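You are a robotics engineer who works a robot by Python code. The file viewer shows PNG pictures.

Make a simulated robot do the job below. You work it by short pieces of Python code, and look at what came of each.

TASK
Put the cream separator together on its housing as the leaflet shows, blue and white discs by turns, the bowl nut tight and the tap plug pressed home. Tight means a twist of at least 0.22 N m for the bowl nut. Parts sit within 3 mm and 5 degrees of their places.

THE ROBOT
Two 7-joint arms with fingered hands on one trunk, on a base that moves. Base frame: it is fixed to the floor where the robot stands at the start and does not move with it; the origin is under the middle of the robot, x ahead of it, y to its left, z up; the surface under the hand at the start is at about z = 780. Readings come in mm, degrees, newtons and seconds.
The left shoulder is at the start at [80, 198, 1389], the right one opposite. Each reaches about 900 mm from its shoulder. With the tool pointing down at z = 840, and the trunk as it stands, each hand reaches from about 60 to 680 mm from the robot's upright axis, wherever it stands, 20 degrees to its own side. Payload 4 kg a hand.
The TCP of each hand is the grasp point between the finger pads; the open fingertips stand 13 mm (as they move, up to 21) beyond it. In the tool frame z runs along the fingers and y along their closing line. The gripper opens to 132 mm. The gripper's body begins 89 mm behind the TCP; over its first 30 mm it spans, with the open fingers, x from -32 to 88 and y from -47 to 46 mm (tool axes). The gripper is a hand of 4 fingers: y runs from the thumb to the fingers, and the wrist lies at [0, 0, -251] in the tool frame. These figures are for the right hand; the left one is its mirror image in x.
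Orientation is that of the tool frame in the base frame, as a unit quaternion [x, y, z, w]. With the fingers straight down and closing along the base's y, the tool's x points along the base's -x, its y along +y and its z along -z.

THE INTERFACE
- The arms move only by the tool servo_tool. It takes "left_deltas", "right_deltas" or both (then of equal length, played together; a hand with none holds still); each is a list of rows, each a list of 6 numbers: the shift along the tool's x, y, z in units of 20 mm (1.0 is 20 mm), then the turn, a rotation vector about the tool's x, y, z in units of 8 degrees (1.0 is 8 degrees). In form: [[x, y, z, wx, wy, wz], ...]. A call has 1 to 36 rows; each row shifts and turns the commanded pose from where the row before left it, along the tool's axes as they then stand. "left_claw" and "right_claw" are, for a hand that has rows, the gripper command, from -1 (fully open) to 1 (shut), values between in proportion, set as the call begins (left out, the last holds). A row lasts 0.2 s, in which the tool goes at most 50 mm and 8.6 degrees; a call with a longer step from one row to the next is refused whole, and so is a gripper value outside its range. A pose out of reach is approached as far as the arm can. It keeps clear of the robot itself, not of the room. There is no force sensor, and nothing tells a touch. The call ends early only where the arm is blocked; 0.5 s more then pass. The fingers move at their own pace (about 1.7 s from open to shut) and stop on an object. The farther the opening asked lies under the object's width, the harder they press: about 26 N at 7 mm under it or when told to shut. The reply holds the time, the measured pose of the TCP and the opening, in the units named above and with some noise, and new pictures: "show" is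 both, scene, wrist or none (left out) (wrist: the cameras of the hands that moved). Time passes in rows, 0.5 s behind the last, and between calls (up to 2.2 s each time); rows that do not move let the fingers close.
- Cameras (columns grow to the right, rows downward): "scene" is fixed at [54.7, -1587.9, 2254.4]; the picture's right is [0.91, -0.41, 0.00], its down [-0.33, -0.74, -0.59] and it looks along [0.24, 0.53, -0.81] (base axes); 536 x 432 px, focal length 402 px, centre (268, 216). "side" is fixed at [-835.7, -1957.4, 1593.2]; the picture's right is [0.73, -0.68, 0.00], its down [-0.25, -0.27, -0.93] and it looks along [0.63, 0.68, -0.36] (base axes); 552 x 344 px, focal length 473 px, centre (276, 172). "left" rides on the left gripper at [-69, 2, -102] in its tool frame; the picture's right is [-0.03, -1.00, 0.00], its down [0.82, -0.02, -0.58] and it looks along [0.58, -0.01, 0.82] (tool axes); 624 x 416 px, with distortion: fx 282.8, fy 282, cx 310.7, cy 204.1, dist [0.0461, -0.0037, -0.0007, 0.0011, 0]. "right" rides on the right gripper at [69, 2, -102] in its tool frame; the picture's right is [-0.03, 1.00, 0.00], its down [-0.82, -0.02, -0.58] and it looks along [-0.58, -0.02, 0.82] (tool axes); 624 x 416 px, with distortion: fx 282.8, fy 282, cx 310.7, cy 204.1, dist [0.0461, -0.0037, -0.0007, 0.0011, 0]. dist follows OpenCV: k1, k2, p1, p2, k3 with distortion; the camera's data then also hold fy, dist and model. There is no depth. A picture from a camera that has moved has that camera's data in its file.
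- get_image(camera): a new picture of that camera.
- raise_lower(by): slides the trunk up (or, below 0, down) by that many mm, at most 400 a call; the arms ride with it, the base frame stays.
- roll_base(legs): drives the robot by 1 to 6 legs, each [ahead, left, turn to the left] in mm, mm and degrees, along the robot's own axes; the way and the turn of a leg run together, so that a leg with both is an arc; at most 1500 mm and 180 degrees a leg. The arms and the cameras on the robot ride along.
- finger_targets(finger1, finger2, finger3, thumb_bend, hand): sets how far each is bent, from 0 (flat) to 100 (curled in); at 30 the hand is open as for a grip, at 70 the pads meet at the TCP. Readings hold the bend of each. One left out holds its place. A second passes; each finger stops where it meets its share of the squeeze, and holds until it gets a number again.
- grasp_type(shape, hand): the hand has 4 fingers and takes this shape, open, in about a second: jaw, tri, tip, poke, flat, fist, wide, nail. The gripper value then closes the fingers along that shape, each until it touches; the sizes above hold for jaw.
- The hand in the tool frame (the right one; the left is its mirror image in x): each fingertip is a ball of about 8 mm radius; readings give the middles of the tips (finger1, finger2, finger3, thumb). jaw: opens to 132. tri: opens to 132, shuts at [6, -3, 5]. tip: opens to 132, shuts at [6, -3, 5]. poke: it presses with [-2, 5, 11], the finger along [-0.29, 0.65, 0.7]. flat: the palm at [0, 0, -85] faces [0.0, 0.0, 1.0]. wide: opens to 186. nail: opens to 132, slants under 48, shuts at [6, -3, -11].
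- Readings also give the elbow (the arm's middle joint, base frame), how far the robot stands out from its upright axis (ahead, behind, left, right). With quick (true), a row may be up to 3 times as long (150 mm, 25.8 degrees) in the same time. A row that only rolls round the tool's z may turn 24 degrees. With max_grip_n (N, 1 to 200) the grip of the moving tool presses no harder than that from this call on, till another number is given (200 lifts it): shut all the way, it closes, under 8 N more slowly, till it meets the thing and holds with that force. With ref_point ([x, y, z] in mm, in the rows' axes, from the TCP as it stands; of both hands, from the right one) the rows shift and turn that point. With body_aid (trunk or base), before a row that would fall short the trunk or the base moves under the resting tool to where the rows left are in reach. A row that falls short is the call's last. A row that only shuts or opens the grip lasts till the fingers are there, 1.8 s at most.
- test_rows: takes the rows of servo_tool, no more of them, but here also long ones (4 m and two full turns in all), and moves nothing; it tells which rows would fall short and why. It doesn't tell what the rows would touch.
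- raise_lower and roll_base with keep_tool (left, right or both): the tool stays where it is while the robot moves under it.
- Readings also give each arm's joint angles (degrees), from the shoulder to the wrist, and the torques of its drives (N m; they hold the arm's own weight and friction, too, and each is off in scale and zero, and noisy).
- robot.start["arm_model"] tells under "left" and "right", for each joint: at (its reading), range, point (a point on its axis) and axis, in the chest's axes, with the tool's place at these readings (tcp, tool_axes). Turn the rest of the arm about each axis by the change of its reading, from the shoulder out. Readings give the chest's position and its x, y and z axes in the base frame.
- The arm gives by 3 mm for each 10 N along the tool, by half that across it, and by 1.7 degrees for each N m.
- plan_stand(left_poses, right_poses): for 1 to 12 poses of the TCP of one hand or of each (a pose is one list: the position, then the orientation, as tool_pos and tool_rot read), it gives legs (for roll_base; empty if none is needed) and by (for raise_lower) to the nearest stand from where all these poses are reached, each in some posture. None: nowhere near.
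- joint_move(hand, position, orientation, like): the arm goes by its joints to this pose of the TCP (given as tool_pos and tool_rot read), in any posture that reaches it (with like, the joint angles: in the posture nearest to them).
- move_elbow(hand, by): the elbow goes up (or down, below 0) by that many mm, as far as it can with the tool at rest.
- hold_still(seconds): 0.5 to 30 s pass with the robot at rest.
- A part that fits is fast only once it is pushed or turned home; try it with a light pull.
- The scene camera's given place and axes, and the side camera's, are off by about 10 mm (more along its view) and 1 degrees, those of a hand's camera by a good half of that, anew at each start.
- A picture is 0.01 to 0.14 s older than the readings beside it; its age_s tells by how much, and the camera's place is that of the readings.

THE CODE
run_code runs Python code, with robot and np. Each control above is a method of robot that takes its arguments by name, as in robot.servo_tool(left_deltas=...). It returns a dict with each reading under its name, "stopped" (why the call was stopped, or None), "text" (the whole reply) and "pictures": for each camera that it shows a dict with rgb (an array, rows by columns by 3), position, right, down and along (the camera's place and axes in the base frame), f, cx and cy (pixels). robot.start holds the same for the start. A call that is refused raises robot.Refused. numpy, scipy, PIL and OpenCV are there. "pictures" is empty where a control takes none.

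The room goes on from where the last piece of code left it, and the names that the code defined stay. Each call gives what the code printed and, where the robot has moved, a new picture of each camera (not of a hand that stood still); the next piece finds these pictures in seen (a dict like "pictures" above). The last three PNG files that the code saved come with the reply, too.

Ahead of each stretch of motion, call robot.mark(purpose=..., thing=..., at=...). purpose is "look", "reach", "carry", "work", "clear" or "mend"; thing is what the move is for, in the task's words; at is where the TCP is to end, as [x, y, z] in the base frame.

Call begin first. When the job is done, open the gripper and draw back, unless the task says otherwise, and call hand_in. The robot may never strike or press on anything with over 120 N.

Request:
begin()

```text
The code runs in /workdir/runs/start0.
t: 0.0
left_tool_pos: [604.6, 133.6, 986.4]
left_tool_rot: [0.0, 1.0, 0.0, -0.001]
left_finger_gap: 131.8
left_shape: jaw
left_bend: [30.0, 30.0, 30.0, 30.0]
left_fingertips: [[-17.4, 74.2, 5.0], [17.8, 74.1, 5.8], [18.0, -74.8, 5.1], [-18.5, -74.3, 5.5]]
left_joint angles: [-6.9, 25.6, 27.0, 58.2, 123.3, 143.6, -139.8]
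left_joint torques: [-0.63, 15.93, 11.19, 6.29, 0.28, 0.12, 0.04]
left_elbow: [305.5, 169.8, 1166.6]
right_tool_pos: [361.3, -239.5, 986.5]
right_tool_rot: [-0.12, 0.993, 0.001, -0.001]
right_finger_gap: 131.9
right_shape: jaw
right_bend: [30.0, 30.0, 30.0, 30.0]
right_fingertips: [[17.8, 74.1, 4.9], [-17.6, 74.4, 5.3], [-17.8, -75.0, 5.4], [17.9, -74.0, 5.1]]
right_joint angles: [8.6, -43.2, 70.1, 89.9, 110.3, 159.1, -2.2]
right_joint torques: [16.47, -2.61, 6.48, 6.78, 0.06, -0.07, -0.05]
right_elbow: [71.9, -195.8, 1132.0]
trunk travel left (down, up): [-799.0, 41.0]
robot x, y, heading: [2.7, 0.6, 0.0]
stands out: [699.0, 275.0, 275.0, 327.0]
chest position: [3.1, -0.9, 1388.7]
chest axes: [[1.0, 0.0, -0.0021], [0.0, 1.0, 0.0003], [0.0021, -0.0003, 1.0]]
at 0 s; pictures: scene, right, left, side
```

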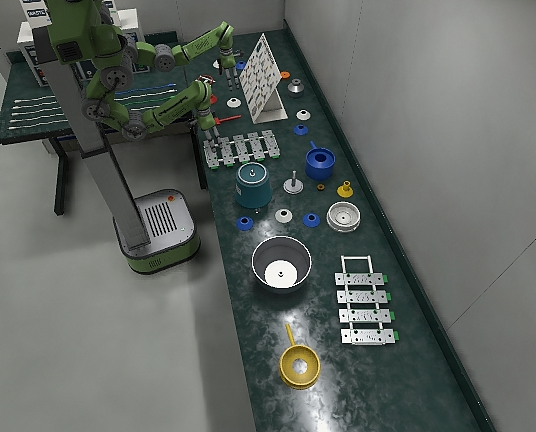

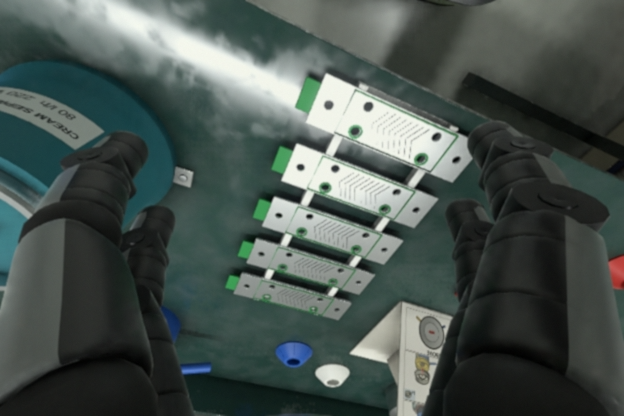

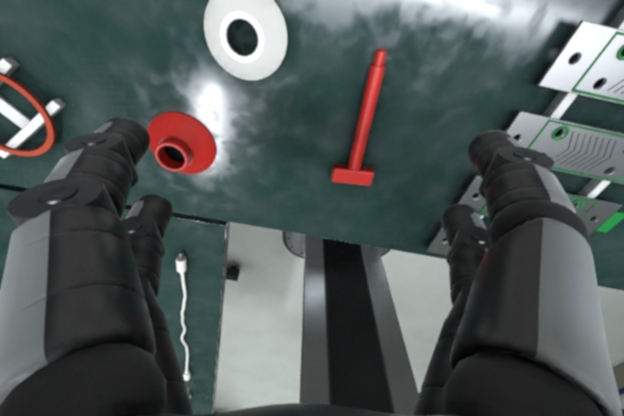

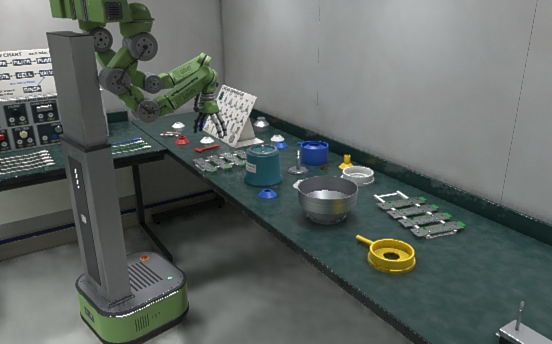

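```python
import numpy as np, cv2, os
from PIL import Image
print(robot.start.keys())
for k,v in robot.start['pictures'].items():
    print(k, {a:(b if a!='rgb' else b.shape) for a,b in v.items()})
print(robot.start['arm_model'])
def crop(img, x0,y0,x1,y1, s, name):
    im = Image.fromarray(np.asarray(img,dtype=np.uint8)).crop((x0,y0,x1,y1)).resize((int((x1-x0)*s),int((y1-y0)*s)), Image.LANCZOS)
    im.save(name)
P=robot.start['pictures']
crop(P['scene']['rgb'],190,20,400,260,5,'a.png')
crop(P['side']['rgb'],150,70,440,290,4,'b.png')
```

```text
dict_keys(['stopped', 'text', 't', 'left_tool_pos', 'left_tool_rot', 'left_finger_gap', 'left_shape', 'left_bend', 'left_fingertips', 'left_joint angles', 'left_joint torques', 'left_elbow', 'right_tool_pos', 'right_tool_rot', 'right_finger_gap', 'right_shape', 'right_bend', 'right_fingertips', 'right_joint angles', 'right_joint torques', 'right_elbow', 'trunk travel left (down, up)', 'robot x, y, heading', 'stands out', 'chest position', 'chest axes', 'pictures', 'arm_model'])
scene {'position': array([   54.7, -1587.9,  2254.4]), 'right': array([ 0.9104, -0.4138,  0.    ]), 'down': array([-0.3348, -0.7366, -0.5876]), 'along': array([ 0.2432,  0.5349, -0.8091]), 'f': 402.3, 'cx': 268.0, 'cy': 216.0, 'age_s': 0.017, 'rgb': (432, 536, 3)}
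right {'position': array([ 294.6, -254. , 1086.6]), 'right': array([-0.2148,  0.9766,  0.0015]), 'down': array([0.7978, 0.1747, 0.5772]), 'along': array([ 0.5635,  0.1252, -0.8166]), 'f': 282.8, 'cx': 310.7, 'cy': 204.1, 'fy': 282.0, 'dist': array([ 0.0461, -0.0037, -0.0007,  0.0011,  0.    ]), 'model': 'radial', 'age_s': 0.03, 'rgb': (416, 624, 3)}
left {'position': array([ 674.4,  135.3, 1088.1]), 'right': array([ 2.440e-02, -9.997e-01,  6.000e-04]), 'down': array([-0.8164, -0.0195,  0.5771]), 'along': array([-0.5769, -0.0146, -0.8167]), 'f': 282.8, 'cx': 310.7, 'cy': 204.1, 'fy': 282.0, 'dist': array([ 0.0461, -0.0037, -0.0007,  0.0011,  0.    ]), 'model': 'radial', 'age_s': 0.048, 'rgb': (416, 624, 3)}
side {'position': array([ -835.7, -1957.4,  1593.2]), 'right': array([ 0.7319, -0.6815,  0.    ]), 'down': array([-0.2477, -0.2661, -0.9316]), 'along': array([ 0.6348,  0.6818, -0.3636]), 'f': 472.6, 'cx': 276.0, 'cy': 172.0, 'age_s': 0.053, 'rgb': (344, 552, 3)}
{'left': {'at': [-6.87, 25.61, 27.01, 58.16, 123.3, 143.62, -139.83], 'range': [[-107.0, 107.0], [-66.0, 124.0], [-26.0, 95.0], [2.0, 147.0], [-164.0, 164.0], [-164.0, 164.0], [-172.0, 172.0]], 'point': [[76.9, 197.9, 100.3], [77.1, 197.9, 0.2], [149.5, 189.2, -151.0], [303.8, 170.6, -224.1], [407.2, 158.1, -222.9], [599.6, 135.0, -148.9], [599.8, 134.9, -218.9]], 'axis': [[-0.0021, 0.0003, 1.0], [-0.1195, -0.9928, 0.0], [-0.1195, -0.9928, 0.0], [-0.1195, -0.9928, 0.0], [-0.9276, 0.1117, -0.3566], [-0.6633, 0.5587, 0.4978], [-0.0033, 0.0004, 1.0]], 'slides': [False, False, False, False, False, False, False], 'tcp': [600.4, 134.9, -400.3], 'tool_axes': [[-1.0, -0.0001, -0.0033], [-0.0001, 1.0, -0.0004], [0.0033, -0.0004, -1.0]]}, 'right': {'at': [8.65, -43.18, 70.11, 89.89, 110.3, 159.08, -2.16], 'range': [[-107.0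, 107.0], [-66.0, 124.0], [-26.0, 95.0], [2.0, 147.0], [-164.0, 164.0], [-164.0, 164.0], [-172.0, 172.0]], 'point': [[76.9, -197.1, 100.4], [77.1, -197.2, 0.4], [-36.3, -179.9, -122.4], [71.0, -196.2, -255.5], [173.2, -211.8, -243.4], [356.0, -239.6, -149.4], [356.3, -239.6, -219.4]], 'axis': [[0.0021, -0.0003, -1.0], [-0.1503, -0.9886, -0.0001], [-0.1503, -0.9886, -0.0001], [-0.1503, -0.9886, -0.0001], [0.8814, -0.1341, 0.453], [0.8497, 0.1746, -0.4974], [0.0032, 0.0002, -1.0]], 'slides': [False, False, False, False, False, False, False], 'tcp': [356.8, -239.5, -400.8], 'tool_axes': [[-0.9712, -0.2383, -0.0031], [-0.2383, 0.9712, -0.0006], [0.0032, 0.0002, -1.0]]}}
at 0 s; pictures: a.png, b.png
```

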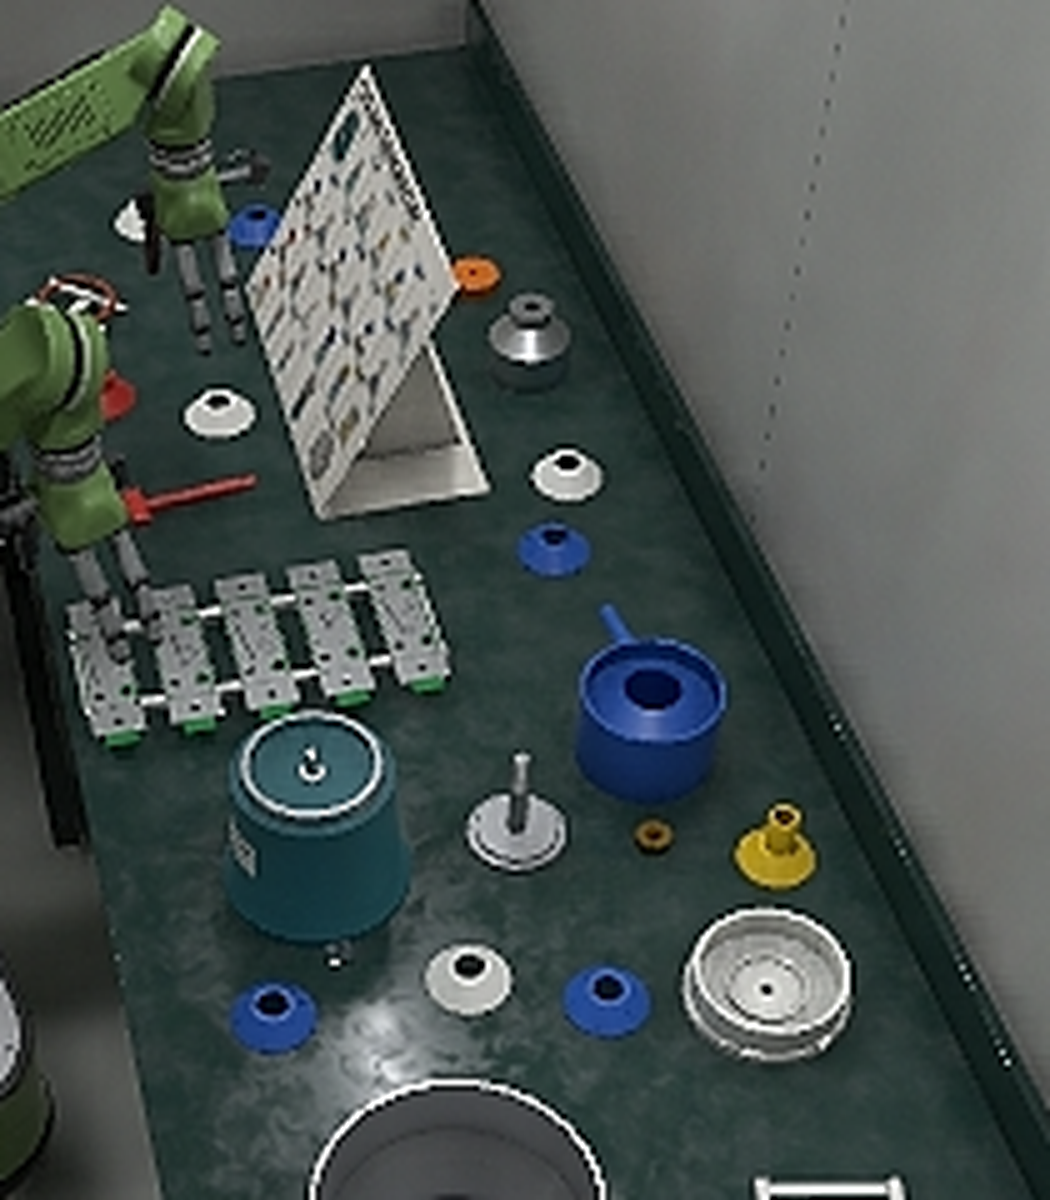

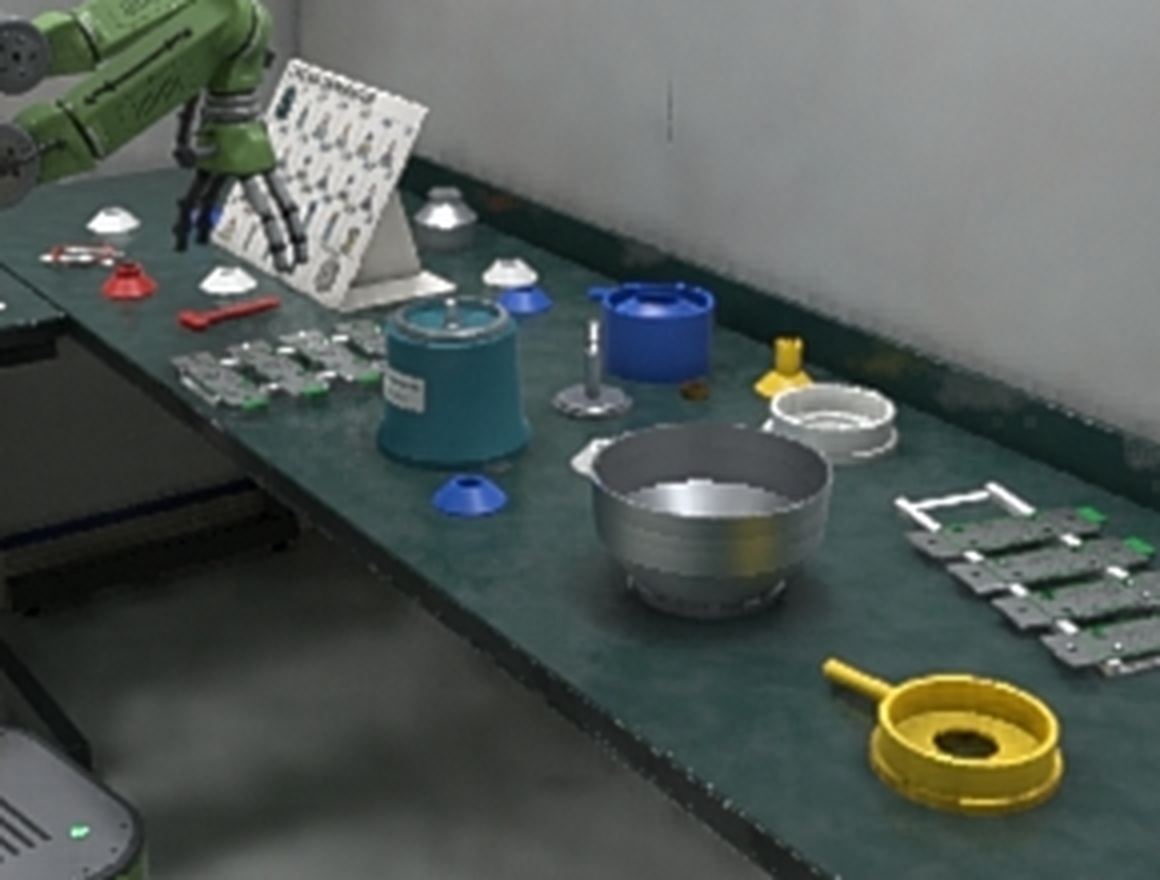

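```python
from scipy.spatial.transform import Rotation as Rot
np.set_printoptions(precision=1, suppress=True, linewidth=160)
def camR(c): return np.array([c['right'],c['down'],c['along']],float)
def Kd(c):
    K=np.array([[c['f'],0,c['cx']],[0,c.get('fy',c['f']),c['cy']],[0,0,1]],float)
    d=np.array(c.get('dist',np.zeros(5)),float)
    return K,d
def ray(c,u,v):
    K,d=Kd(c)
    p=cv2.undistortPoints(np.array([[[u,v]]],float),K,d)[0,0]
    r=camR(c).T@np.array([p[0],p[1],1.])
    return r/np.linalg.norm(r)
def bp(c,u,v,z=780.):
    r=ray(c,u,v); o=np.array(c['position'],float)
    return o+r*(z-o[2])/r[2]
def proj(c,X):
    X=np.atleast_2d(np.array(X,float))
    K,d=Kd(c)
    Y=(X-np.array(c['position']))@camR(c).T
    p,_=cv2.projectPoints(Y,np.zeros(3),np.zeros(3),K,d)
    return p[:,0,:]
def tri(obs):
    A=np.zeros((3,3));b=np.zeros(3)
    for c,u,v in obs:
        r=ray(c,u,v);M=np.eye(3)-np.outer(r,r);A+=M;b+=M@np.array(c['position'])
    X=np.linalg.solve(A,b)
    return X,[np.round(proj(c,X)[0]-(u,v),1) for c,u,v in obs]
S=P['scene'];D=P['side']
def s5(x,y): return (190+x/5-0.5,20+y/5-0.5)
def d4(x,y): return (150+x/4-0.5,70+y/4-0.5)
pairs={'spindle top':((311,750),(451,299)),'base top':((521,760),(593,322)),'yellowtop':((785,817),(789,341)),
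'nut':((653,833),(694,389)),'blue1 top':((272,1000),(468,482)),'white far':((567,461),(510,262)),'blue far':((554,535),(524,290)),
'white mid':((219,400),(228,270)),'hood top':((532,306),(444,192)),'leaf TL':((366,66),(292,59)),'leaf TR':((458,287),(428,108)),'leaf BR':((321,517),(337,307)),
'bluespout':((607,610),(590,293)),'white left':((138,205),(113,211))}
for k,(a,b) in pairs.items():
    print(k,*tri([(S,*s5(*a)),(D,*d4(*b))]))
for k,a in {'housing':(315,880),'base':(517,835),'bluecover':(648,760),'yellowcone':(776,860),'whitecover':(768,1005),'white1':(469,982),'blue1':(274,1020),'blue2':(606,1003),'whitefar':(567,477),'bluefar':(554,552),'hood':(530,360),'orange':(475,276),'whitemid':(219,415),'blueleft':(258,230),'whiteleft':(138,222),'ring':(78,297),'red':(105,398),'plugtip':(255,481),'plugT':(135,505),'leafBL':(248,290)}.items():
    print(k,bp(S,*s5(*a),783))
for k,a in {'tank':(281,275),'yellowcover':(300,370),'edge1':(205,170),'edge2':(254,430)}.items(): print(k,bp(S,*a))
```

```text
spindle top [ 485.9 -455.4  942.6] [array([-1. , -0.7]), array([1.1, 0.5])]
base top [ 676.7 -492.   880.6] [array([-1.2, -0.8]), array([1.3, 0.5])]
yellowtop [ 884.4 -622.6  840.7] [array([-1.6, -1.1]), array([1.8, 0.6])]
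nut [ 794.  -550.5  782.7] [array([-1.2, -0.8]), array([1.3, 0.5])]
blue1 top [ 385.6 -592.3  795.1] [array([-0.7, -0.5]), array([0.9, 0.4])]
white far [959.9 -47.7 796.4] [array([-1.1, -0.8]), array([1.2, 0.6])]
blue far [ 895.  -144.7  791.1] [array([-1. , -0.7]), array([1.1, 0.5])]
white mid [651.9 218.4 788.8] [array([-1. , -0.7]), array([1. , 0.6])]
hood top [1013.2  154.2  850.8] [array([-1.4, -1. ]), array([1.4, 0.7])]
leaf TL [ 919.5  403.2 1031.1] [array([-1.2, -0.9]), array([1.2, 0.7])]
leaf TR [ 834.6  -16.5 1034.6] [array([-1.2, -0.9]), array([1.2, 0.6])]
leaf BR [683.7   3.1 776.7] [array([-1.4, -1. ]), array([1.5, 0.8])]
bluespout [ 870.5 -300.3  827.8] [array([-1.5, -1. ]), array([1.7, 0.7])]
white left [701.  609.7 790.4] [array([-0.4, -0.3]), array([0.4, 0.3])]
housing [ 479.9 -476.8  783. ]
base [ 677.2 -505.9  783. ]
bluecover [ 837.5 -473.   783. ]
yellowcone [ 886.5 -634.9  783. ]
whitecover [ 793.2 -777.2  783. ]
white1 [ 560.2 -643.3  783. ]
blue1 [ 383.6 -609.   783. ]
blue2 [ 662.  -715.1  783. ]
whitefar [958.6 -66.  783. ]
bluefar [ 890.  -168.2  783. ]
hood [1014.2  135.2  783. ]
orange [1026.6  308.1  783. ]
whitemid [647.4 192.5 783. ]
blueleft [822.7 504.9 783. ]
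whiteleft [692.9 582.4 783. ]
ring [574.2 467.8 783. ]
red [539.6 274.7 783. ]
plugtip [641.9  70.5 783. ]
plugT [507.7  88.1 783. ]
leafBL [765.3 396.1 783. ]
tank [ 422.8 -906.9  780. ]
yellowcover [  322.  -1274.2   780. ]
edge1 [ 330.8 -228.7  780. ]
edge2 [   98.6 -1380.9   780. ]
at 0 s; pictures: none, as the robot has not moved
```

```python
lib = r'''
import numpy as np, cv2
from PIL import Image
from scipy.spatial.transform import Rotation as Rot, Slerp
ST={'r':None}
def upd(r):
    ST['r']=r
    return r
def pose(h,r=None):
    r=r or ST['r']
    return np.array(r[h+'_tool_pos'],float), Rot.from_quat(r[h+'_tool_rot'])
def Rdown(h,head,pitch=0.,roll=0.):
    """tool down, its camera looking toward heading head; pitch>0 tips the fingers toward the heading"""
    R0=Rot.from_quat([0,1,0,0]) if h=='right' else Rot.from_quat([1,0,0,0])
    return Rot.from_euler('z',head,degrees=True)*Rot.from_euler('y',-pitch,degrees=True)*Rot.from_euler('x',roll,degrees=True)*R0
def dense(wps,blend):
    n=len(wps)
    def seg(i,t):
        p0,R0=wps[i][:2];p1,R1=wps[i+1][:2]
        return np.array(p0)*(1-t)+np.array(p1)*t, R0*Rot.from_rotvec((R0.inv()*R1).as_rotvec()*t)
    L=[np.linalg.norm(np.array(wps[i+1][0])-np.array(wps[i][0])) for i in range(n-1)]
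    bl=blend if hasattr(blend,'__len__') else [blend]*(n-2)
    a=[0.]*(n-1);b=[1.]*(n-1)
    for i in range(1,n-1):
        d=bl[i-1]
        b[i-1]=1-min(0.5 if i>1 else 0.9,d/max(L[i-1],1e-6)); a[i]=min(0.5 if i<n-2 else 0.9,d/max(L[i],1e-6))
    out=[]
    for i in range(n-1):
        for t in np.linspace(a[i],b[i],60): out.append(seg(i,t)+(i,))
        if i<n-2:
            for t in np.linspace(0,1,30)[1:-1]:
                pa,Ra=seg(i,b[i]+(1-b[i])*t);pb,Rb=seg(i+1,a[i+1]*t)
                out.append((pa*(1-t)+pb*t,Ra*Rot.from_rotvec((Ra.inv()*Rb).as_rotvec()*t),i+t))
    return out
def plan(start,wps,v=45.,w=8.2,blend=40.,acc=0.4,nmin=1,vend=None):
    """poses per row. wps: (pos,R[,v]) ; v mm per row"""
    W=[start]+list(wps)
    d=dense(W,blend)
    vs=[(x[2] if len(x)>2 else v) for x in wps]
    Pp=np.array([x[0] for x in d]); RR=Rot.concatenate([x[1] for x in d])
    dp=np.linalg.norm(np.diff(Pp,axis=0),axis=1); dr=np.degrees((RR[:-1].inv()*RR[1:]).magnitude())
    vv=np.interp([x[2] for x in d[1:]],np.arange(len(vs)),vs)
    ds=np.maximum(dp/v,dr/w)+1e-9           # in full-speed rows
    cap=np.minimum(1,ds/np.maximum(np.maximum(dp/vv,dr/w),1e-9))
    sp=np.concatenate([[0.05],cap]); sp[-1]=0.05
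    for i in range(1,len(sp)): sp[i]=min(sp[i],np.sqrt(sp[i-1]**2+2*acc*ds[i-1]))
    for i in range(len(sp)-2,-1,-1): sp[i]=min(sp[i],np.sqrt(sp[i+1]**2+2*acc*ds[i]))
    T=np.concatenate([[0],np.cumsum(ds/((sp[1:]+sp[:-1])/2))])
    N=max(nmin,int(np.ceil(T[-1])))
    ts=np.linspace(0,T[-1],N+1)[1:]; ts[-1]=T[-1]
    sl=Slerp(T,RR)
    return [(np.array([np.interp(t,T,Pp[:,k]) for k in range(3)]),sl(t)) for t in ts]
def torows(start,poses):
    p,R=start;rows=[]
    for q,Q in poses:
        rows.append([float(x) for x in list(R.inv().apply(q-p)/20)+list(np.degrees((R.inv()*Q).as_rotvec())/8)])
        p,R=q,Q
    return rows
def brief(r,hs=('left','right')):
    s='t %.1f stopped %s base %s\n'%(r['t'],r['stopped'],r['robot x, y, heading'])
    for h in hs:
        p,R=pose(h,r)
        s+=' %s pos %s z-axis %s gap %s bend %s J %s\n   tq %s\n'%(h,p,np.round(R.apply([0,0,1]),3).tolist(),r[h+'_finger_gap'],r[h+'_bend'],r[h+'_joint angles'],r[h+'_joint torques'])
    print(s,end='')
'''
open('lib.py','w').write(lib); exec(lib)
upd(robot.start)
CMD={h:pose(h) for h in ('left','right')}
CAMT={'left':np.array([-69,2,-102.]),'right':np.array([69,2,-102.])}
TL,TR,BR=np.array([919.5,403,1033]),np.array([834.6,-16.5,1033]),np.array([683.7,3,778])
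ex=(TR-TL)/np.linalg.norm(TR-TL); ey=(BR-TR); ey-=ex*(ey@ex); ey/=np.linalg.norm(ey); nl=np.cross(ey,ex)
print(ex,ey,nl*100,np.linalg.norm(TR-TL),np.linalg.norm(BR-TR))
ctr=(TL+BR)/2
R1=Rdown('left',-11.5,22)
cam1=ctr+ex*85+nl*265+np.array([0,0,15])
p1=cam1-R1.apply(CAMT['left'])
print(cam1,p1,R1.apply([0.58,0,0.82]))
ps=plan(CMD['left'],[(p1,R1)])
rows=torows(CMD['left'],ps);print(len(rows))
r=robot.test_rows(left_deltas=rows);print(r['text'] if isinstance(r,dict) else r)
```

```text
[-0.2 -1.   0. ] [-0.5  0.1 -0.9] [-84.2  17.   51.1] 428.00497660658107 296.94454027646304
[ 561.5  164.9 1056. ] [662.1 146.4 987.3] [ 0.8 -0.2 -0.5]
23
every row is in reach
left fingertips at the last pose, as now bent (base frame): [[631.0, 78.0, 977.0], [664.0, 71.0, 990.0], [694.0, 216.0, 990.0], [661.0, 223.0, 977.0]]
at 0 s; pictures: scene, side
```

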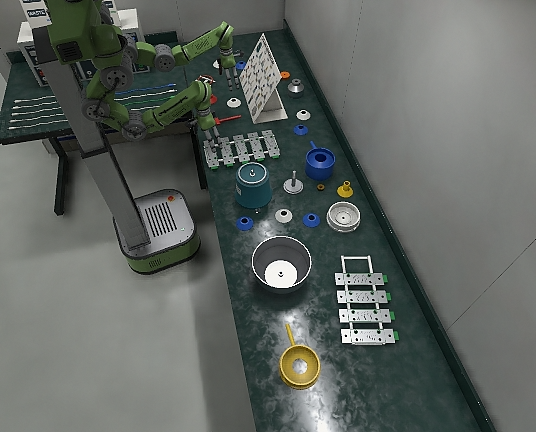

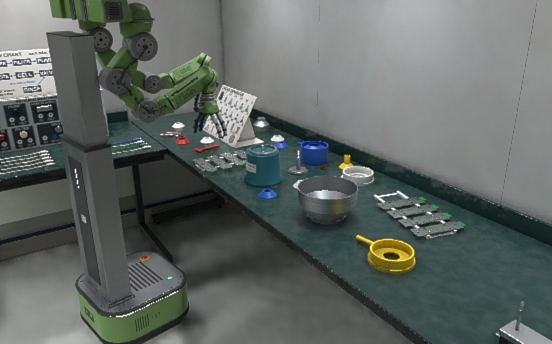

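```python
lib2 = r'''
PICS={}
def snap(cam,n=1,name=None):
    acc=None;cs=[]
    for i in range(n):
        r=robot.get_image(camera=cam)
        c=r['pictures'][cam] if 'pictures' in r else r
        cs.append(c)
    c=dict(cs[0]); c['rgb']=np.mean([np.asarray(x['rgb'],float) for x in cs],0).round().astype(np.uint8)
    for k in ('position','right','down','along'): c[k]=np.mean([np.asarray(x[k],float) for x in cs],0)
    if name: PICS[name]=c
    return c
def go(h,wps,claw=None,grip=None,test=False,aid=None,quiet=False,hold=0,pre=0,**kw):
    ps=plan(CMD[h],wps,**kw)
    ps=[CMD[h]]*pre+ps+[ps[-1]]*hold
    if test:
        k=int(np.ceil(len(ps)/36)); pp=ps[k-1::k]
        if pp[-1] is not ps[-1]: pp=pp[:35]+[ps[-1]]
        r=robot.test_rows(**{h+'_deltas':torows(CMD[h],pp)}); print(len(ps),'rows:',r['text']); return r
    n=int(np.ceil(len(ps)/36)); m=int(np.ceil(len(ps)/n))
    for i in range(0,len(ps),m):
        part=ps[i:i+m]
        a={h+'_deltas':torows(CMD[h],part)}
        if claw is not None: a[h+'_claw']=claw
        if grip is not None: a['max_grip_n']=grip
        if aid: a['body_aid']=aid
        r=upd(robot.servo_tool(**a))
        CMD[h]=part[-1]
        if r['stopped']:
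            print('STOPPED',r['text']); CMD[h]=pose(h); break
    p,R=pose(h)
    if not quiet:
        print('rows',len(ps),'err',p-CMD[h][0],np.degrees((R*CMD[h][1].inv()).as_rotvec())); brief(r,(h,))
    return r
def show(c,name,s=2,box=None,rot=False):
    im=np.asarray(c['rgb'] if isinstance(c,dict) else c,dtype=np.uint8)
    if box is not None: im=im[box[1]:box[3],box[0]:box[2]]
    im=cv2.resize(im,None,fx=s,fy=s,interpolation=cv2.INTER_CUBIC)
    if rot: im=im[::-1,::-1]
    Image.fromarray(np.ascontiguousarray(im)).save(name)
def rectify(c,O,ex,ey,w,h,s):
    xs,ys=np.meshgrid((np.arange(int(w*s))+.5)/s,(np.arange(int(h*s))+.5)/s)
    X=np.array(O)+xs[...,None]*np.array(ex)+ys[...,None]*np.array(ey)
    Y=(X-np.array(c['position']))@camR(c).T
    K,d=Kd(c); x=Y[...,0]/Y[...,2];y=Y[...,1]/Y[...,2];r2=x*x+y*y
    k=1+d[0]*r2+d[1]*r2*r2
    xd=x*k+2*d[2]*x*y+d[3]*(r2+2*x*x); yd=y*k+d[2]*(r2+2*y*y)+2*d[3]*x*y
    u=K[0,0]*xd+K[0,2];v=K[1,1]*yd+K[1,2]
    bad=(Y[...,2]<=1)|(r2>4); u[bad]=-10
    return cv2.remap(np.asarray(c['rgb'],np.uint8),u.astype(np.float32),v.astype(np.float32),cv2.INTER_CUBIC)
'''
open('lib2.py','w').write(lib2); exec(lib2)
r=robot.get_image(camera='left'); print(r.keys())
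for cam in ('scene','side'): snap(cam,8,cam+'0')
for cam in ('left','right'): snap(cam,4,cam+'0')
robot.mark(purpose='look',thing='leaflet',at=p1.tolist())
go('left',[(p1,R1)])
c=snap('left',6,'leaf1')
show(c,'a.png',2,rot=True)
Image.fromarray(rectify(c,TL-ex*20-ey*20,ex,ey,470,340,3)).save('b.png')
```

```text
dict_keys(['stopped', 'text', 'taken', 'pictures'])
rows 23 err [-1.8  1.   0.5] [-0.1  0.1 -0.1]
t 5.7 stopped None base [2.7, 0.6, 0.0]
 left pos [660.3 147.4 987.8] z-axis [0.365, -0.076, -0.928] gap 131.8 bend [30.0, 30.0, 30.0, 30.0] J [-3.7, 25.8, 8.5, 82.0, 144.4, 115.9, 44.3]
   tq [-1.09, 14.5, 10.6, 6.62, 0.3, -0.12, 0.0]
at 6 s; pictures: scene, left, side, a.png, b.png
```

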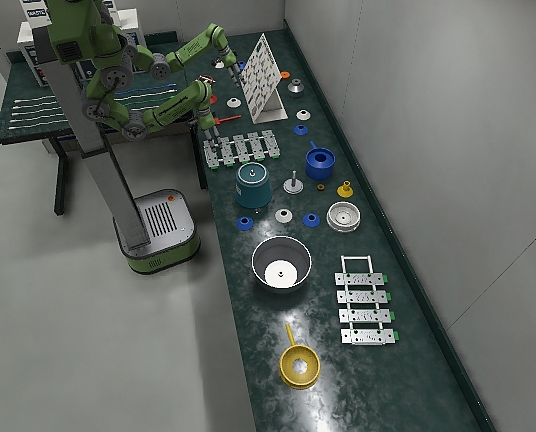

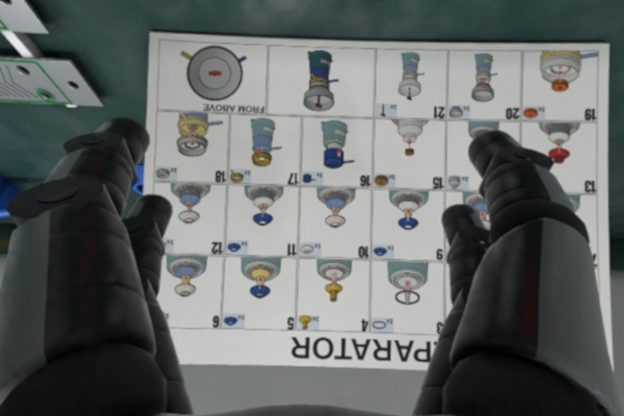

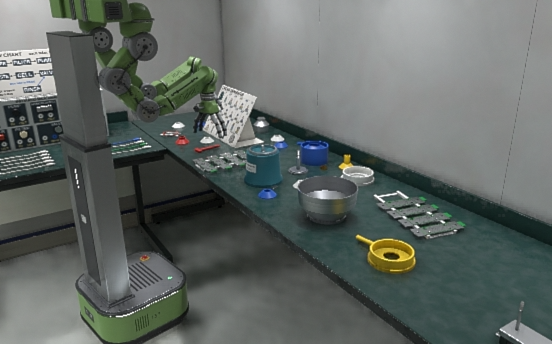

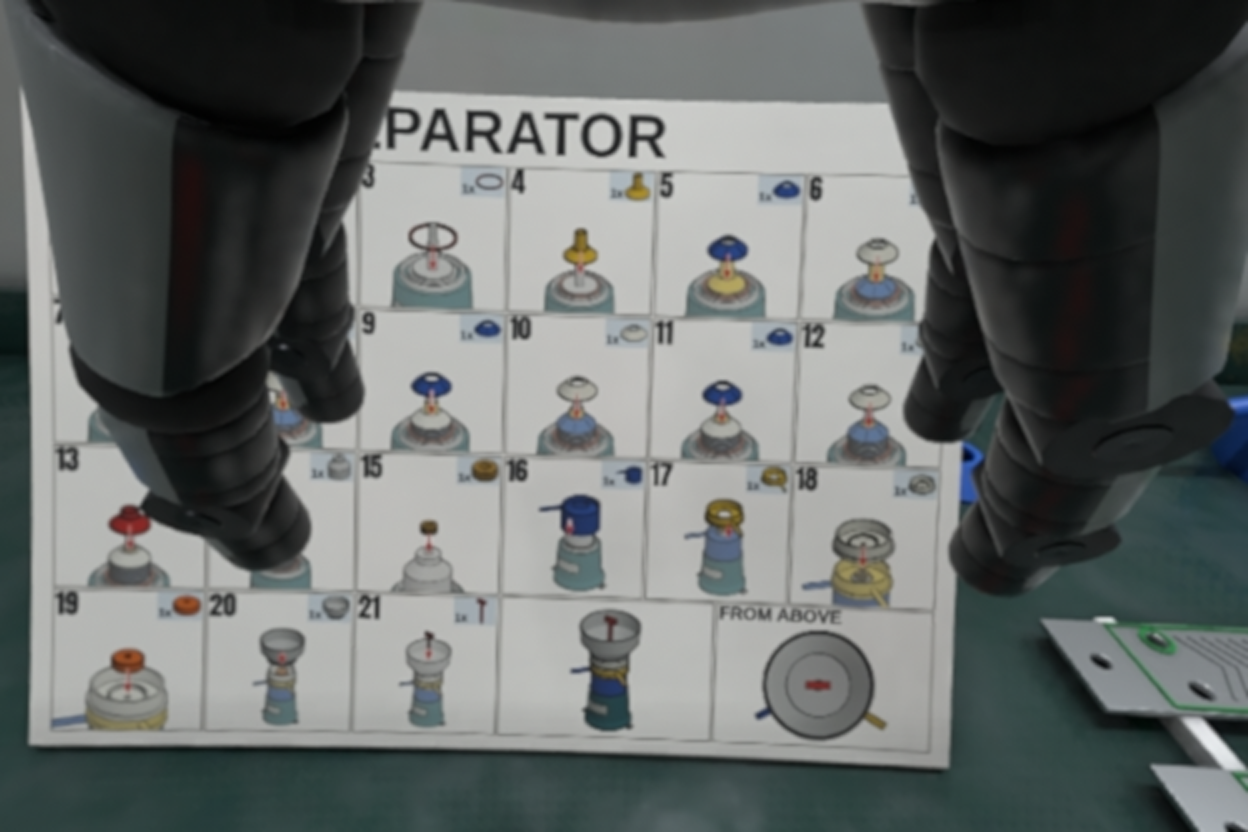

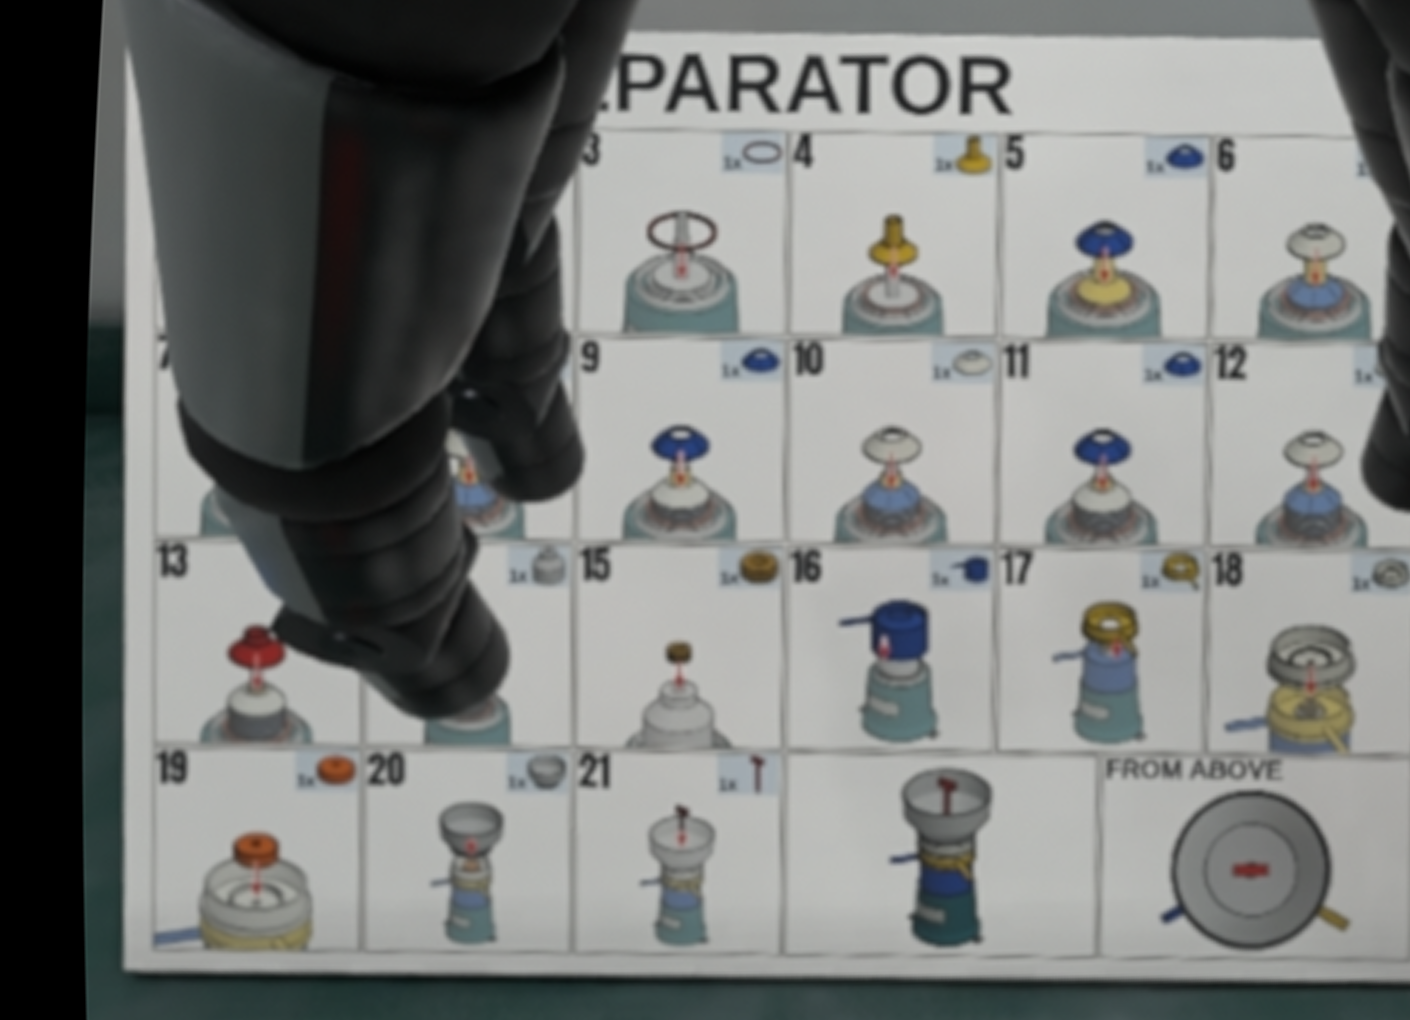

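```python
c=snap('left',24,'leaf1')
def sharp(im,s=2.0,a=1.2):
    b=cv2.GaussianBlur(im,(0,0),s); return np.clip(im.astype(float)*(1+a)-b*a,0,255).astype(np.uint8)
O=TL-ex*20-ey*20
im=rectify(c,O+ex*190+ey*178,ex,ey,300,145,5)
Image.fromarray(sharp(im,5,1.5)).save('a.png')
im=rectify(c,O+ex*190+ey*40,ex,ey,280,145,5)
Image.fromarray(sharp(im,5,1.5)).save('b.png')
show(PICS['left0'],'c.png',3,(0,0,420,260))
for k,a in {'other table front L':(1,143),'other table front R':(185,118),'x':(100,131)}.items(): print(k,bp(S,*a))
for k,a in {'leg1':(57,213),'leg2':(203,188),'base corners':(135,273),'b2':(199,250)}.items(): print(k,bp(S,*a,30))
L0=PICS['left0']
for k,a in {'corner':(226,223),'edge':(440,255),'edge0':(0,186),'edge2':(620,289),'othertable':(213,410)}.items(): print(k,bp(L0,*a))
```

```text
other table front L [-575.5  391.7  780. ]
other table front R [357.9 182.6 780. ]
x [-87.9 270.5 780. ]
leg1 [-586.   505.8   30. ]
leg2 [400.5 303.   30. ]
base corners [-207.6 -173.7   30. ]
b2 [ 206.9 -179.8   30. ]
corner [421.5 247.2 780. ]
edge [367.  -67.6 780. ]
edge0 [474.5 511.  780. ]
edge2 [ 301.9 -366.8  780. ]
othertable [-211.5  369.9  780. ]
at 6 s; pictures: a.png, b.png, c.png
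```

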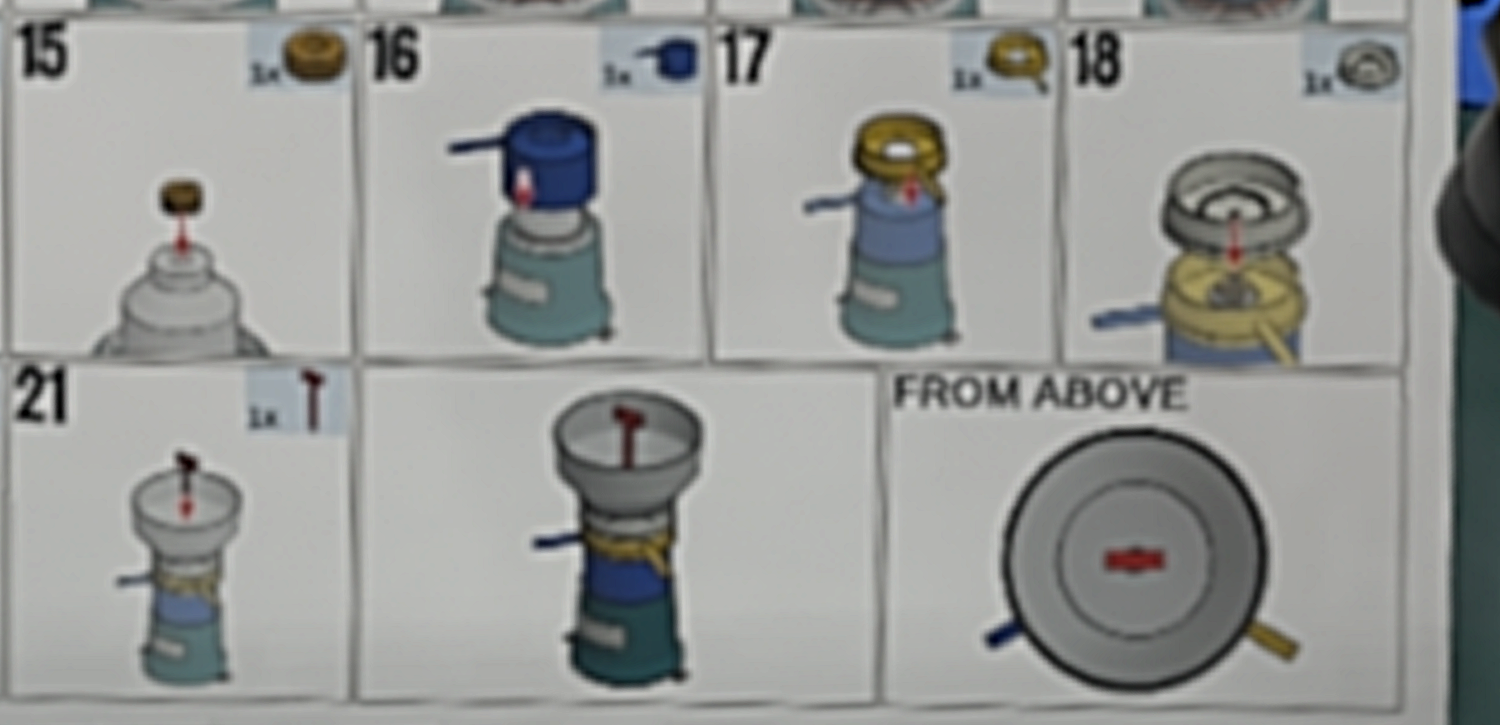

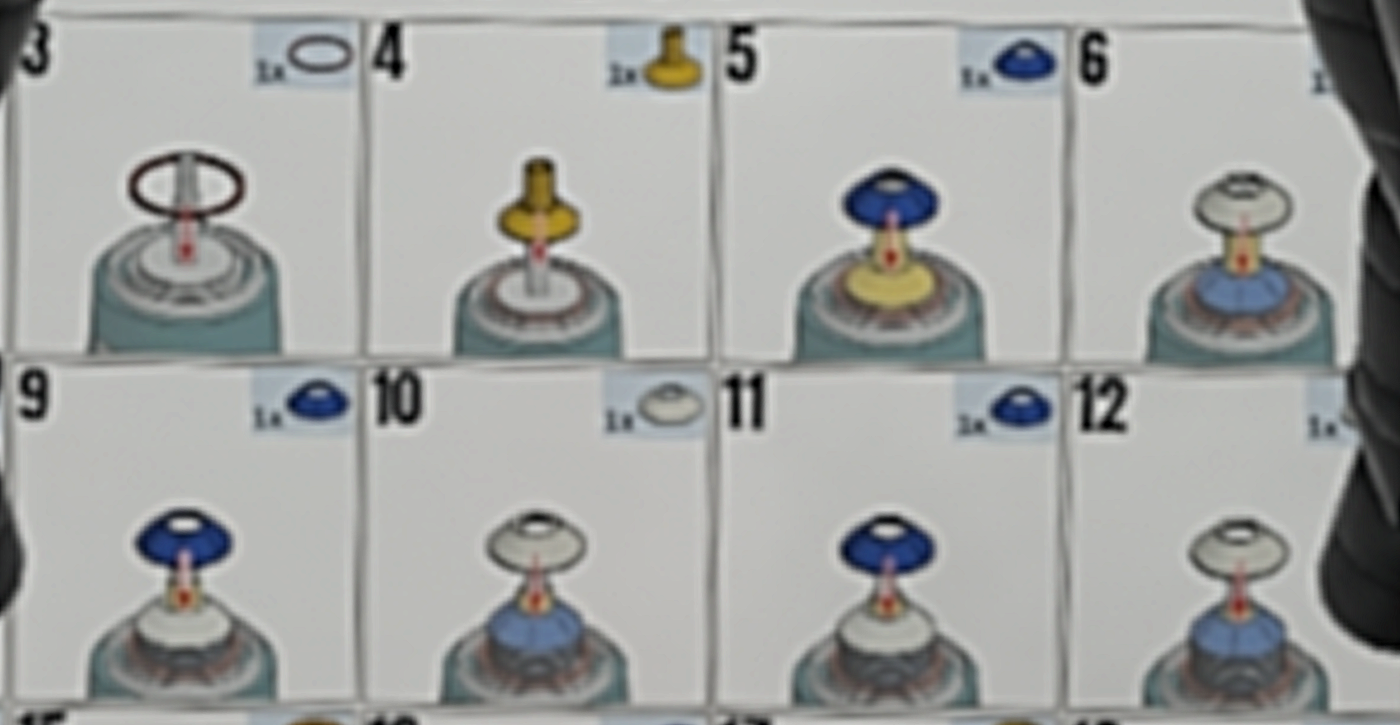

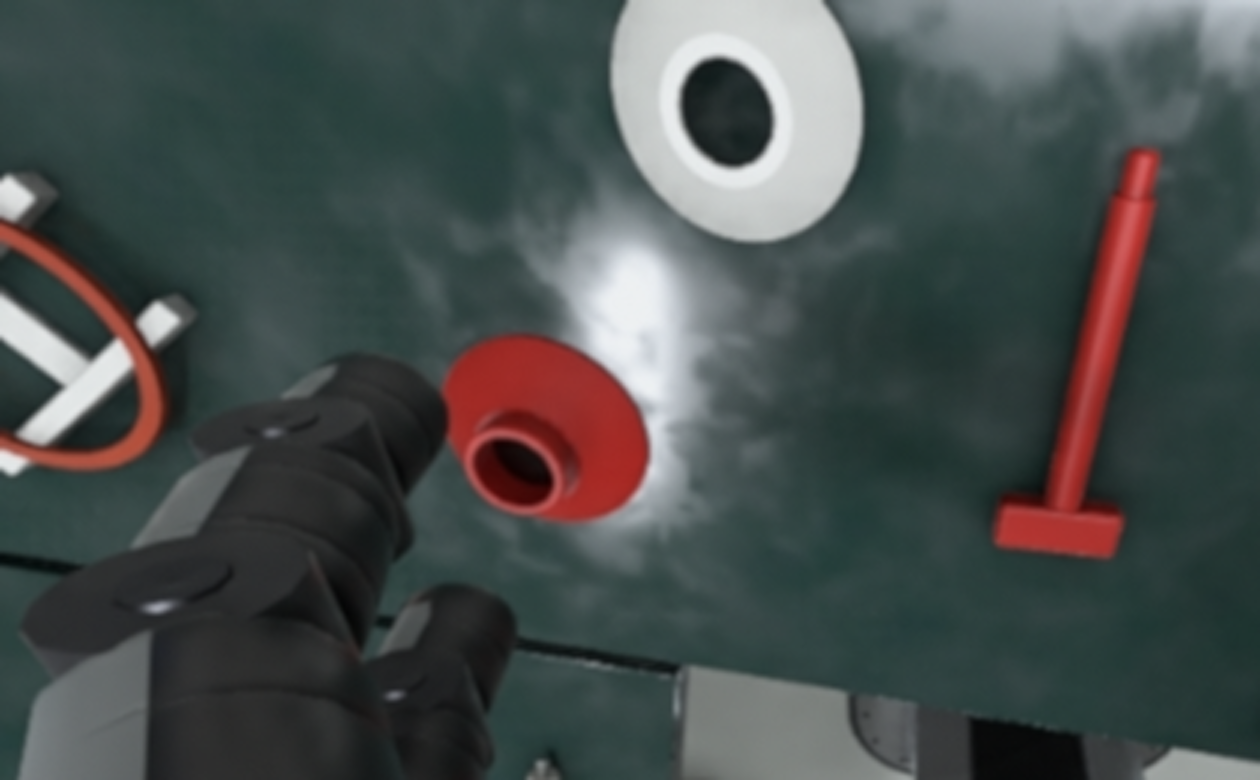

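```python
def circ(cn,r,n=90,R=None):
    t=np.linspace(0,2*np.pi,n,endpoint=False)
    X=np.stack([r*np.cos(t),r*np.sin(t),0*t],1)
    if R is not None: X=R.apply(X)
    return X+np.array(cn)
def ballsil(c,cn,r,n=60):
    d=np.array(cn)-c['position'];L=np.linalg.norm(d);d/=L
    a=np.cross(d,[0.3,0.5,0.1]);a/=np.linalg.norm(a);b=np.cross(d,a)
    t=np.linspace(0,2*np.pi,n,endpoint=False)
    rr=r*np.sqrt(1-(r/L)**2)
    return np.array(cn)-d*r*r/L+rr*(np.outer(np.cos(t),a)+np.outer(np.sin(t),b))
def over(c,curves,name,s=3,box=None,gamma=1.0,rot=False,grid=0,cols=None):
    im=np.asarray(c['rgb'],np.uint8)
    if gamma!=1: im=(255*(im/255.)**gamma).astype(np.uint8)
    if box is None: box=(0,0,im.shape[1],im.shape[0])
    box=[int(max(0,box[0])),int(max(0,box[1])),int(min(im.shape[1],box[2])),int(min(im.shape[0],box[3]))]
    im=np.ascontiguousarray(cv2.resize(im[box[1]:box[3],box[0]:box[2]],None,fx=s,fy=s,interpolation=cv2.INTER_CUBIC))
    cols=cols or [(0,255,0),(255,0,255),(0,255,255),(255,255,0),(255,128,0)]
    for i,X in enumerate(curves):
        for u,v in proj(c,X):
            cv2.circle(im,(int(round((u-box[0]+.5)*s-.5)),int(round((v-box[1]+.5)*s-.5))),1,cols[i%len(cols)],-1)
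    if grid:
        for u in range((box[0]//grid+1)*grid,box[2],grid):
            x=int((u-box[0]+.5)*s);cv2.line(im,(x,0),(x,8),(255,255,0),1);cv2.putText(im,str(u),(x-12,20),0,0.4,(255,255,0),1)
        for v in range((box[1]//grid+1)*grid,box[3],grid):
            y=int((v-box[1]+.5)*s);cv2.line(im,(0,y),(8,y),(255,255,0),1);cv2.putText(im,str(v),(10,y+4),0,0.4,(255,255,0),1)
    if rot: im=np.ascontiguousarray(im[::-1,::-1])
    if name: Image.fromarray(im).save(name)
    return im
tips=np.array([[18,74,5],[-18,74,5],[-18,-74,5],[18,-74,5.]])
p,R=pose('left'); c=PICS['leaf1']
print(R.inv().apply(c['position']-p), R.inv().apply(camR(c))*1000)
cv=[ballsil(c,p+R.apply(t),8) for t in tips]
a=over(c,cv,None,5,(40,100,190,260),0.6,grid=20);b=over(c,cv,None,5,(430,100,580,260),0.6,grid=20)
Image.fromarray(np.hstack([a,b])).save('a.png')
p,R=pose('right'); c=PICS['right0']
print(R.inv().apply(c['position']-p), R.inv().apply(camR(c))*1000)
cv=[ballsil(c,p+R.apply(t),8) for t in tips]
a=over(c,cv,None,5,(40,100,190,260),0.6,grid=20);b=over(c,cv,None,5,(430,100,580,260),0.6,grid=20)
Image.fromarray(np.hstack([a,b])).save('b.png')
over(PICS['side0'],[],'c.png',4,(30,130,330,344),0.6,grid=20)
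```

```text
[ -68.2    2.6 -102.7] [[ -25.1 -999.7    0.1]
 [ 815.4  -20.5 -578.5]
 [ 578.3  -14.4  815.8]]
[ 68.5   1.7 -99.8] [[ -24.   999.7    0.7]
 [-815.4  -19.1 -578.7]
 [-578.5  -14.5  815.6]]
at 6 s; pictures: a.png, b.png, c.png
```

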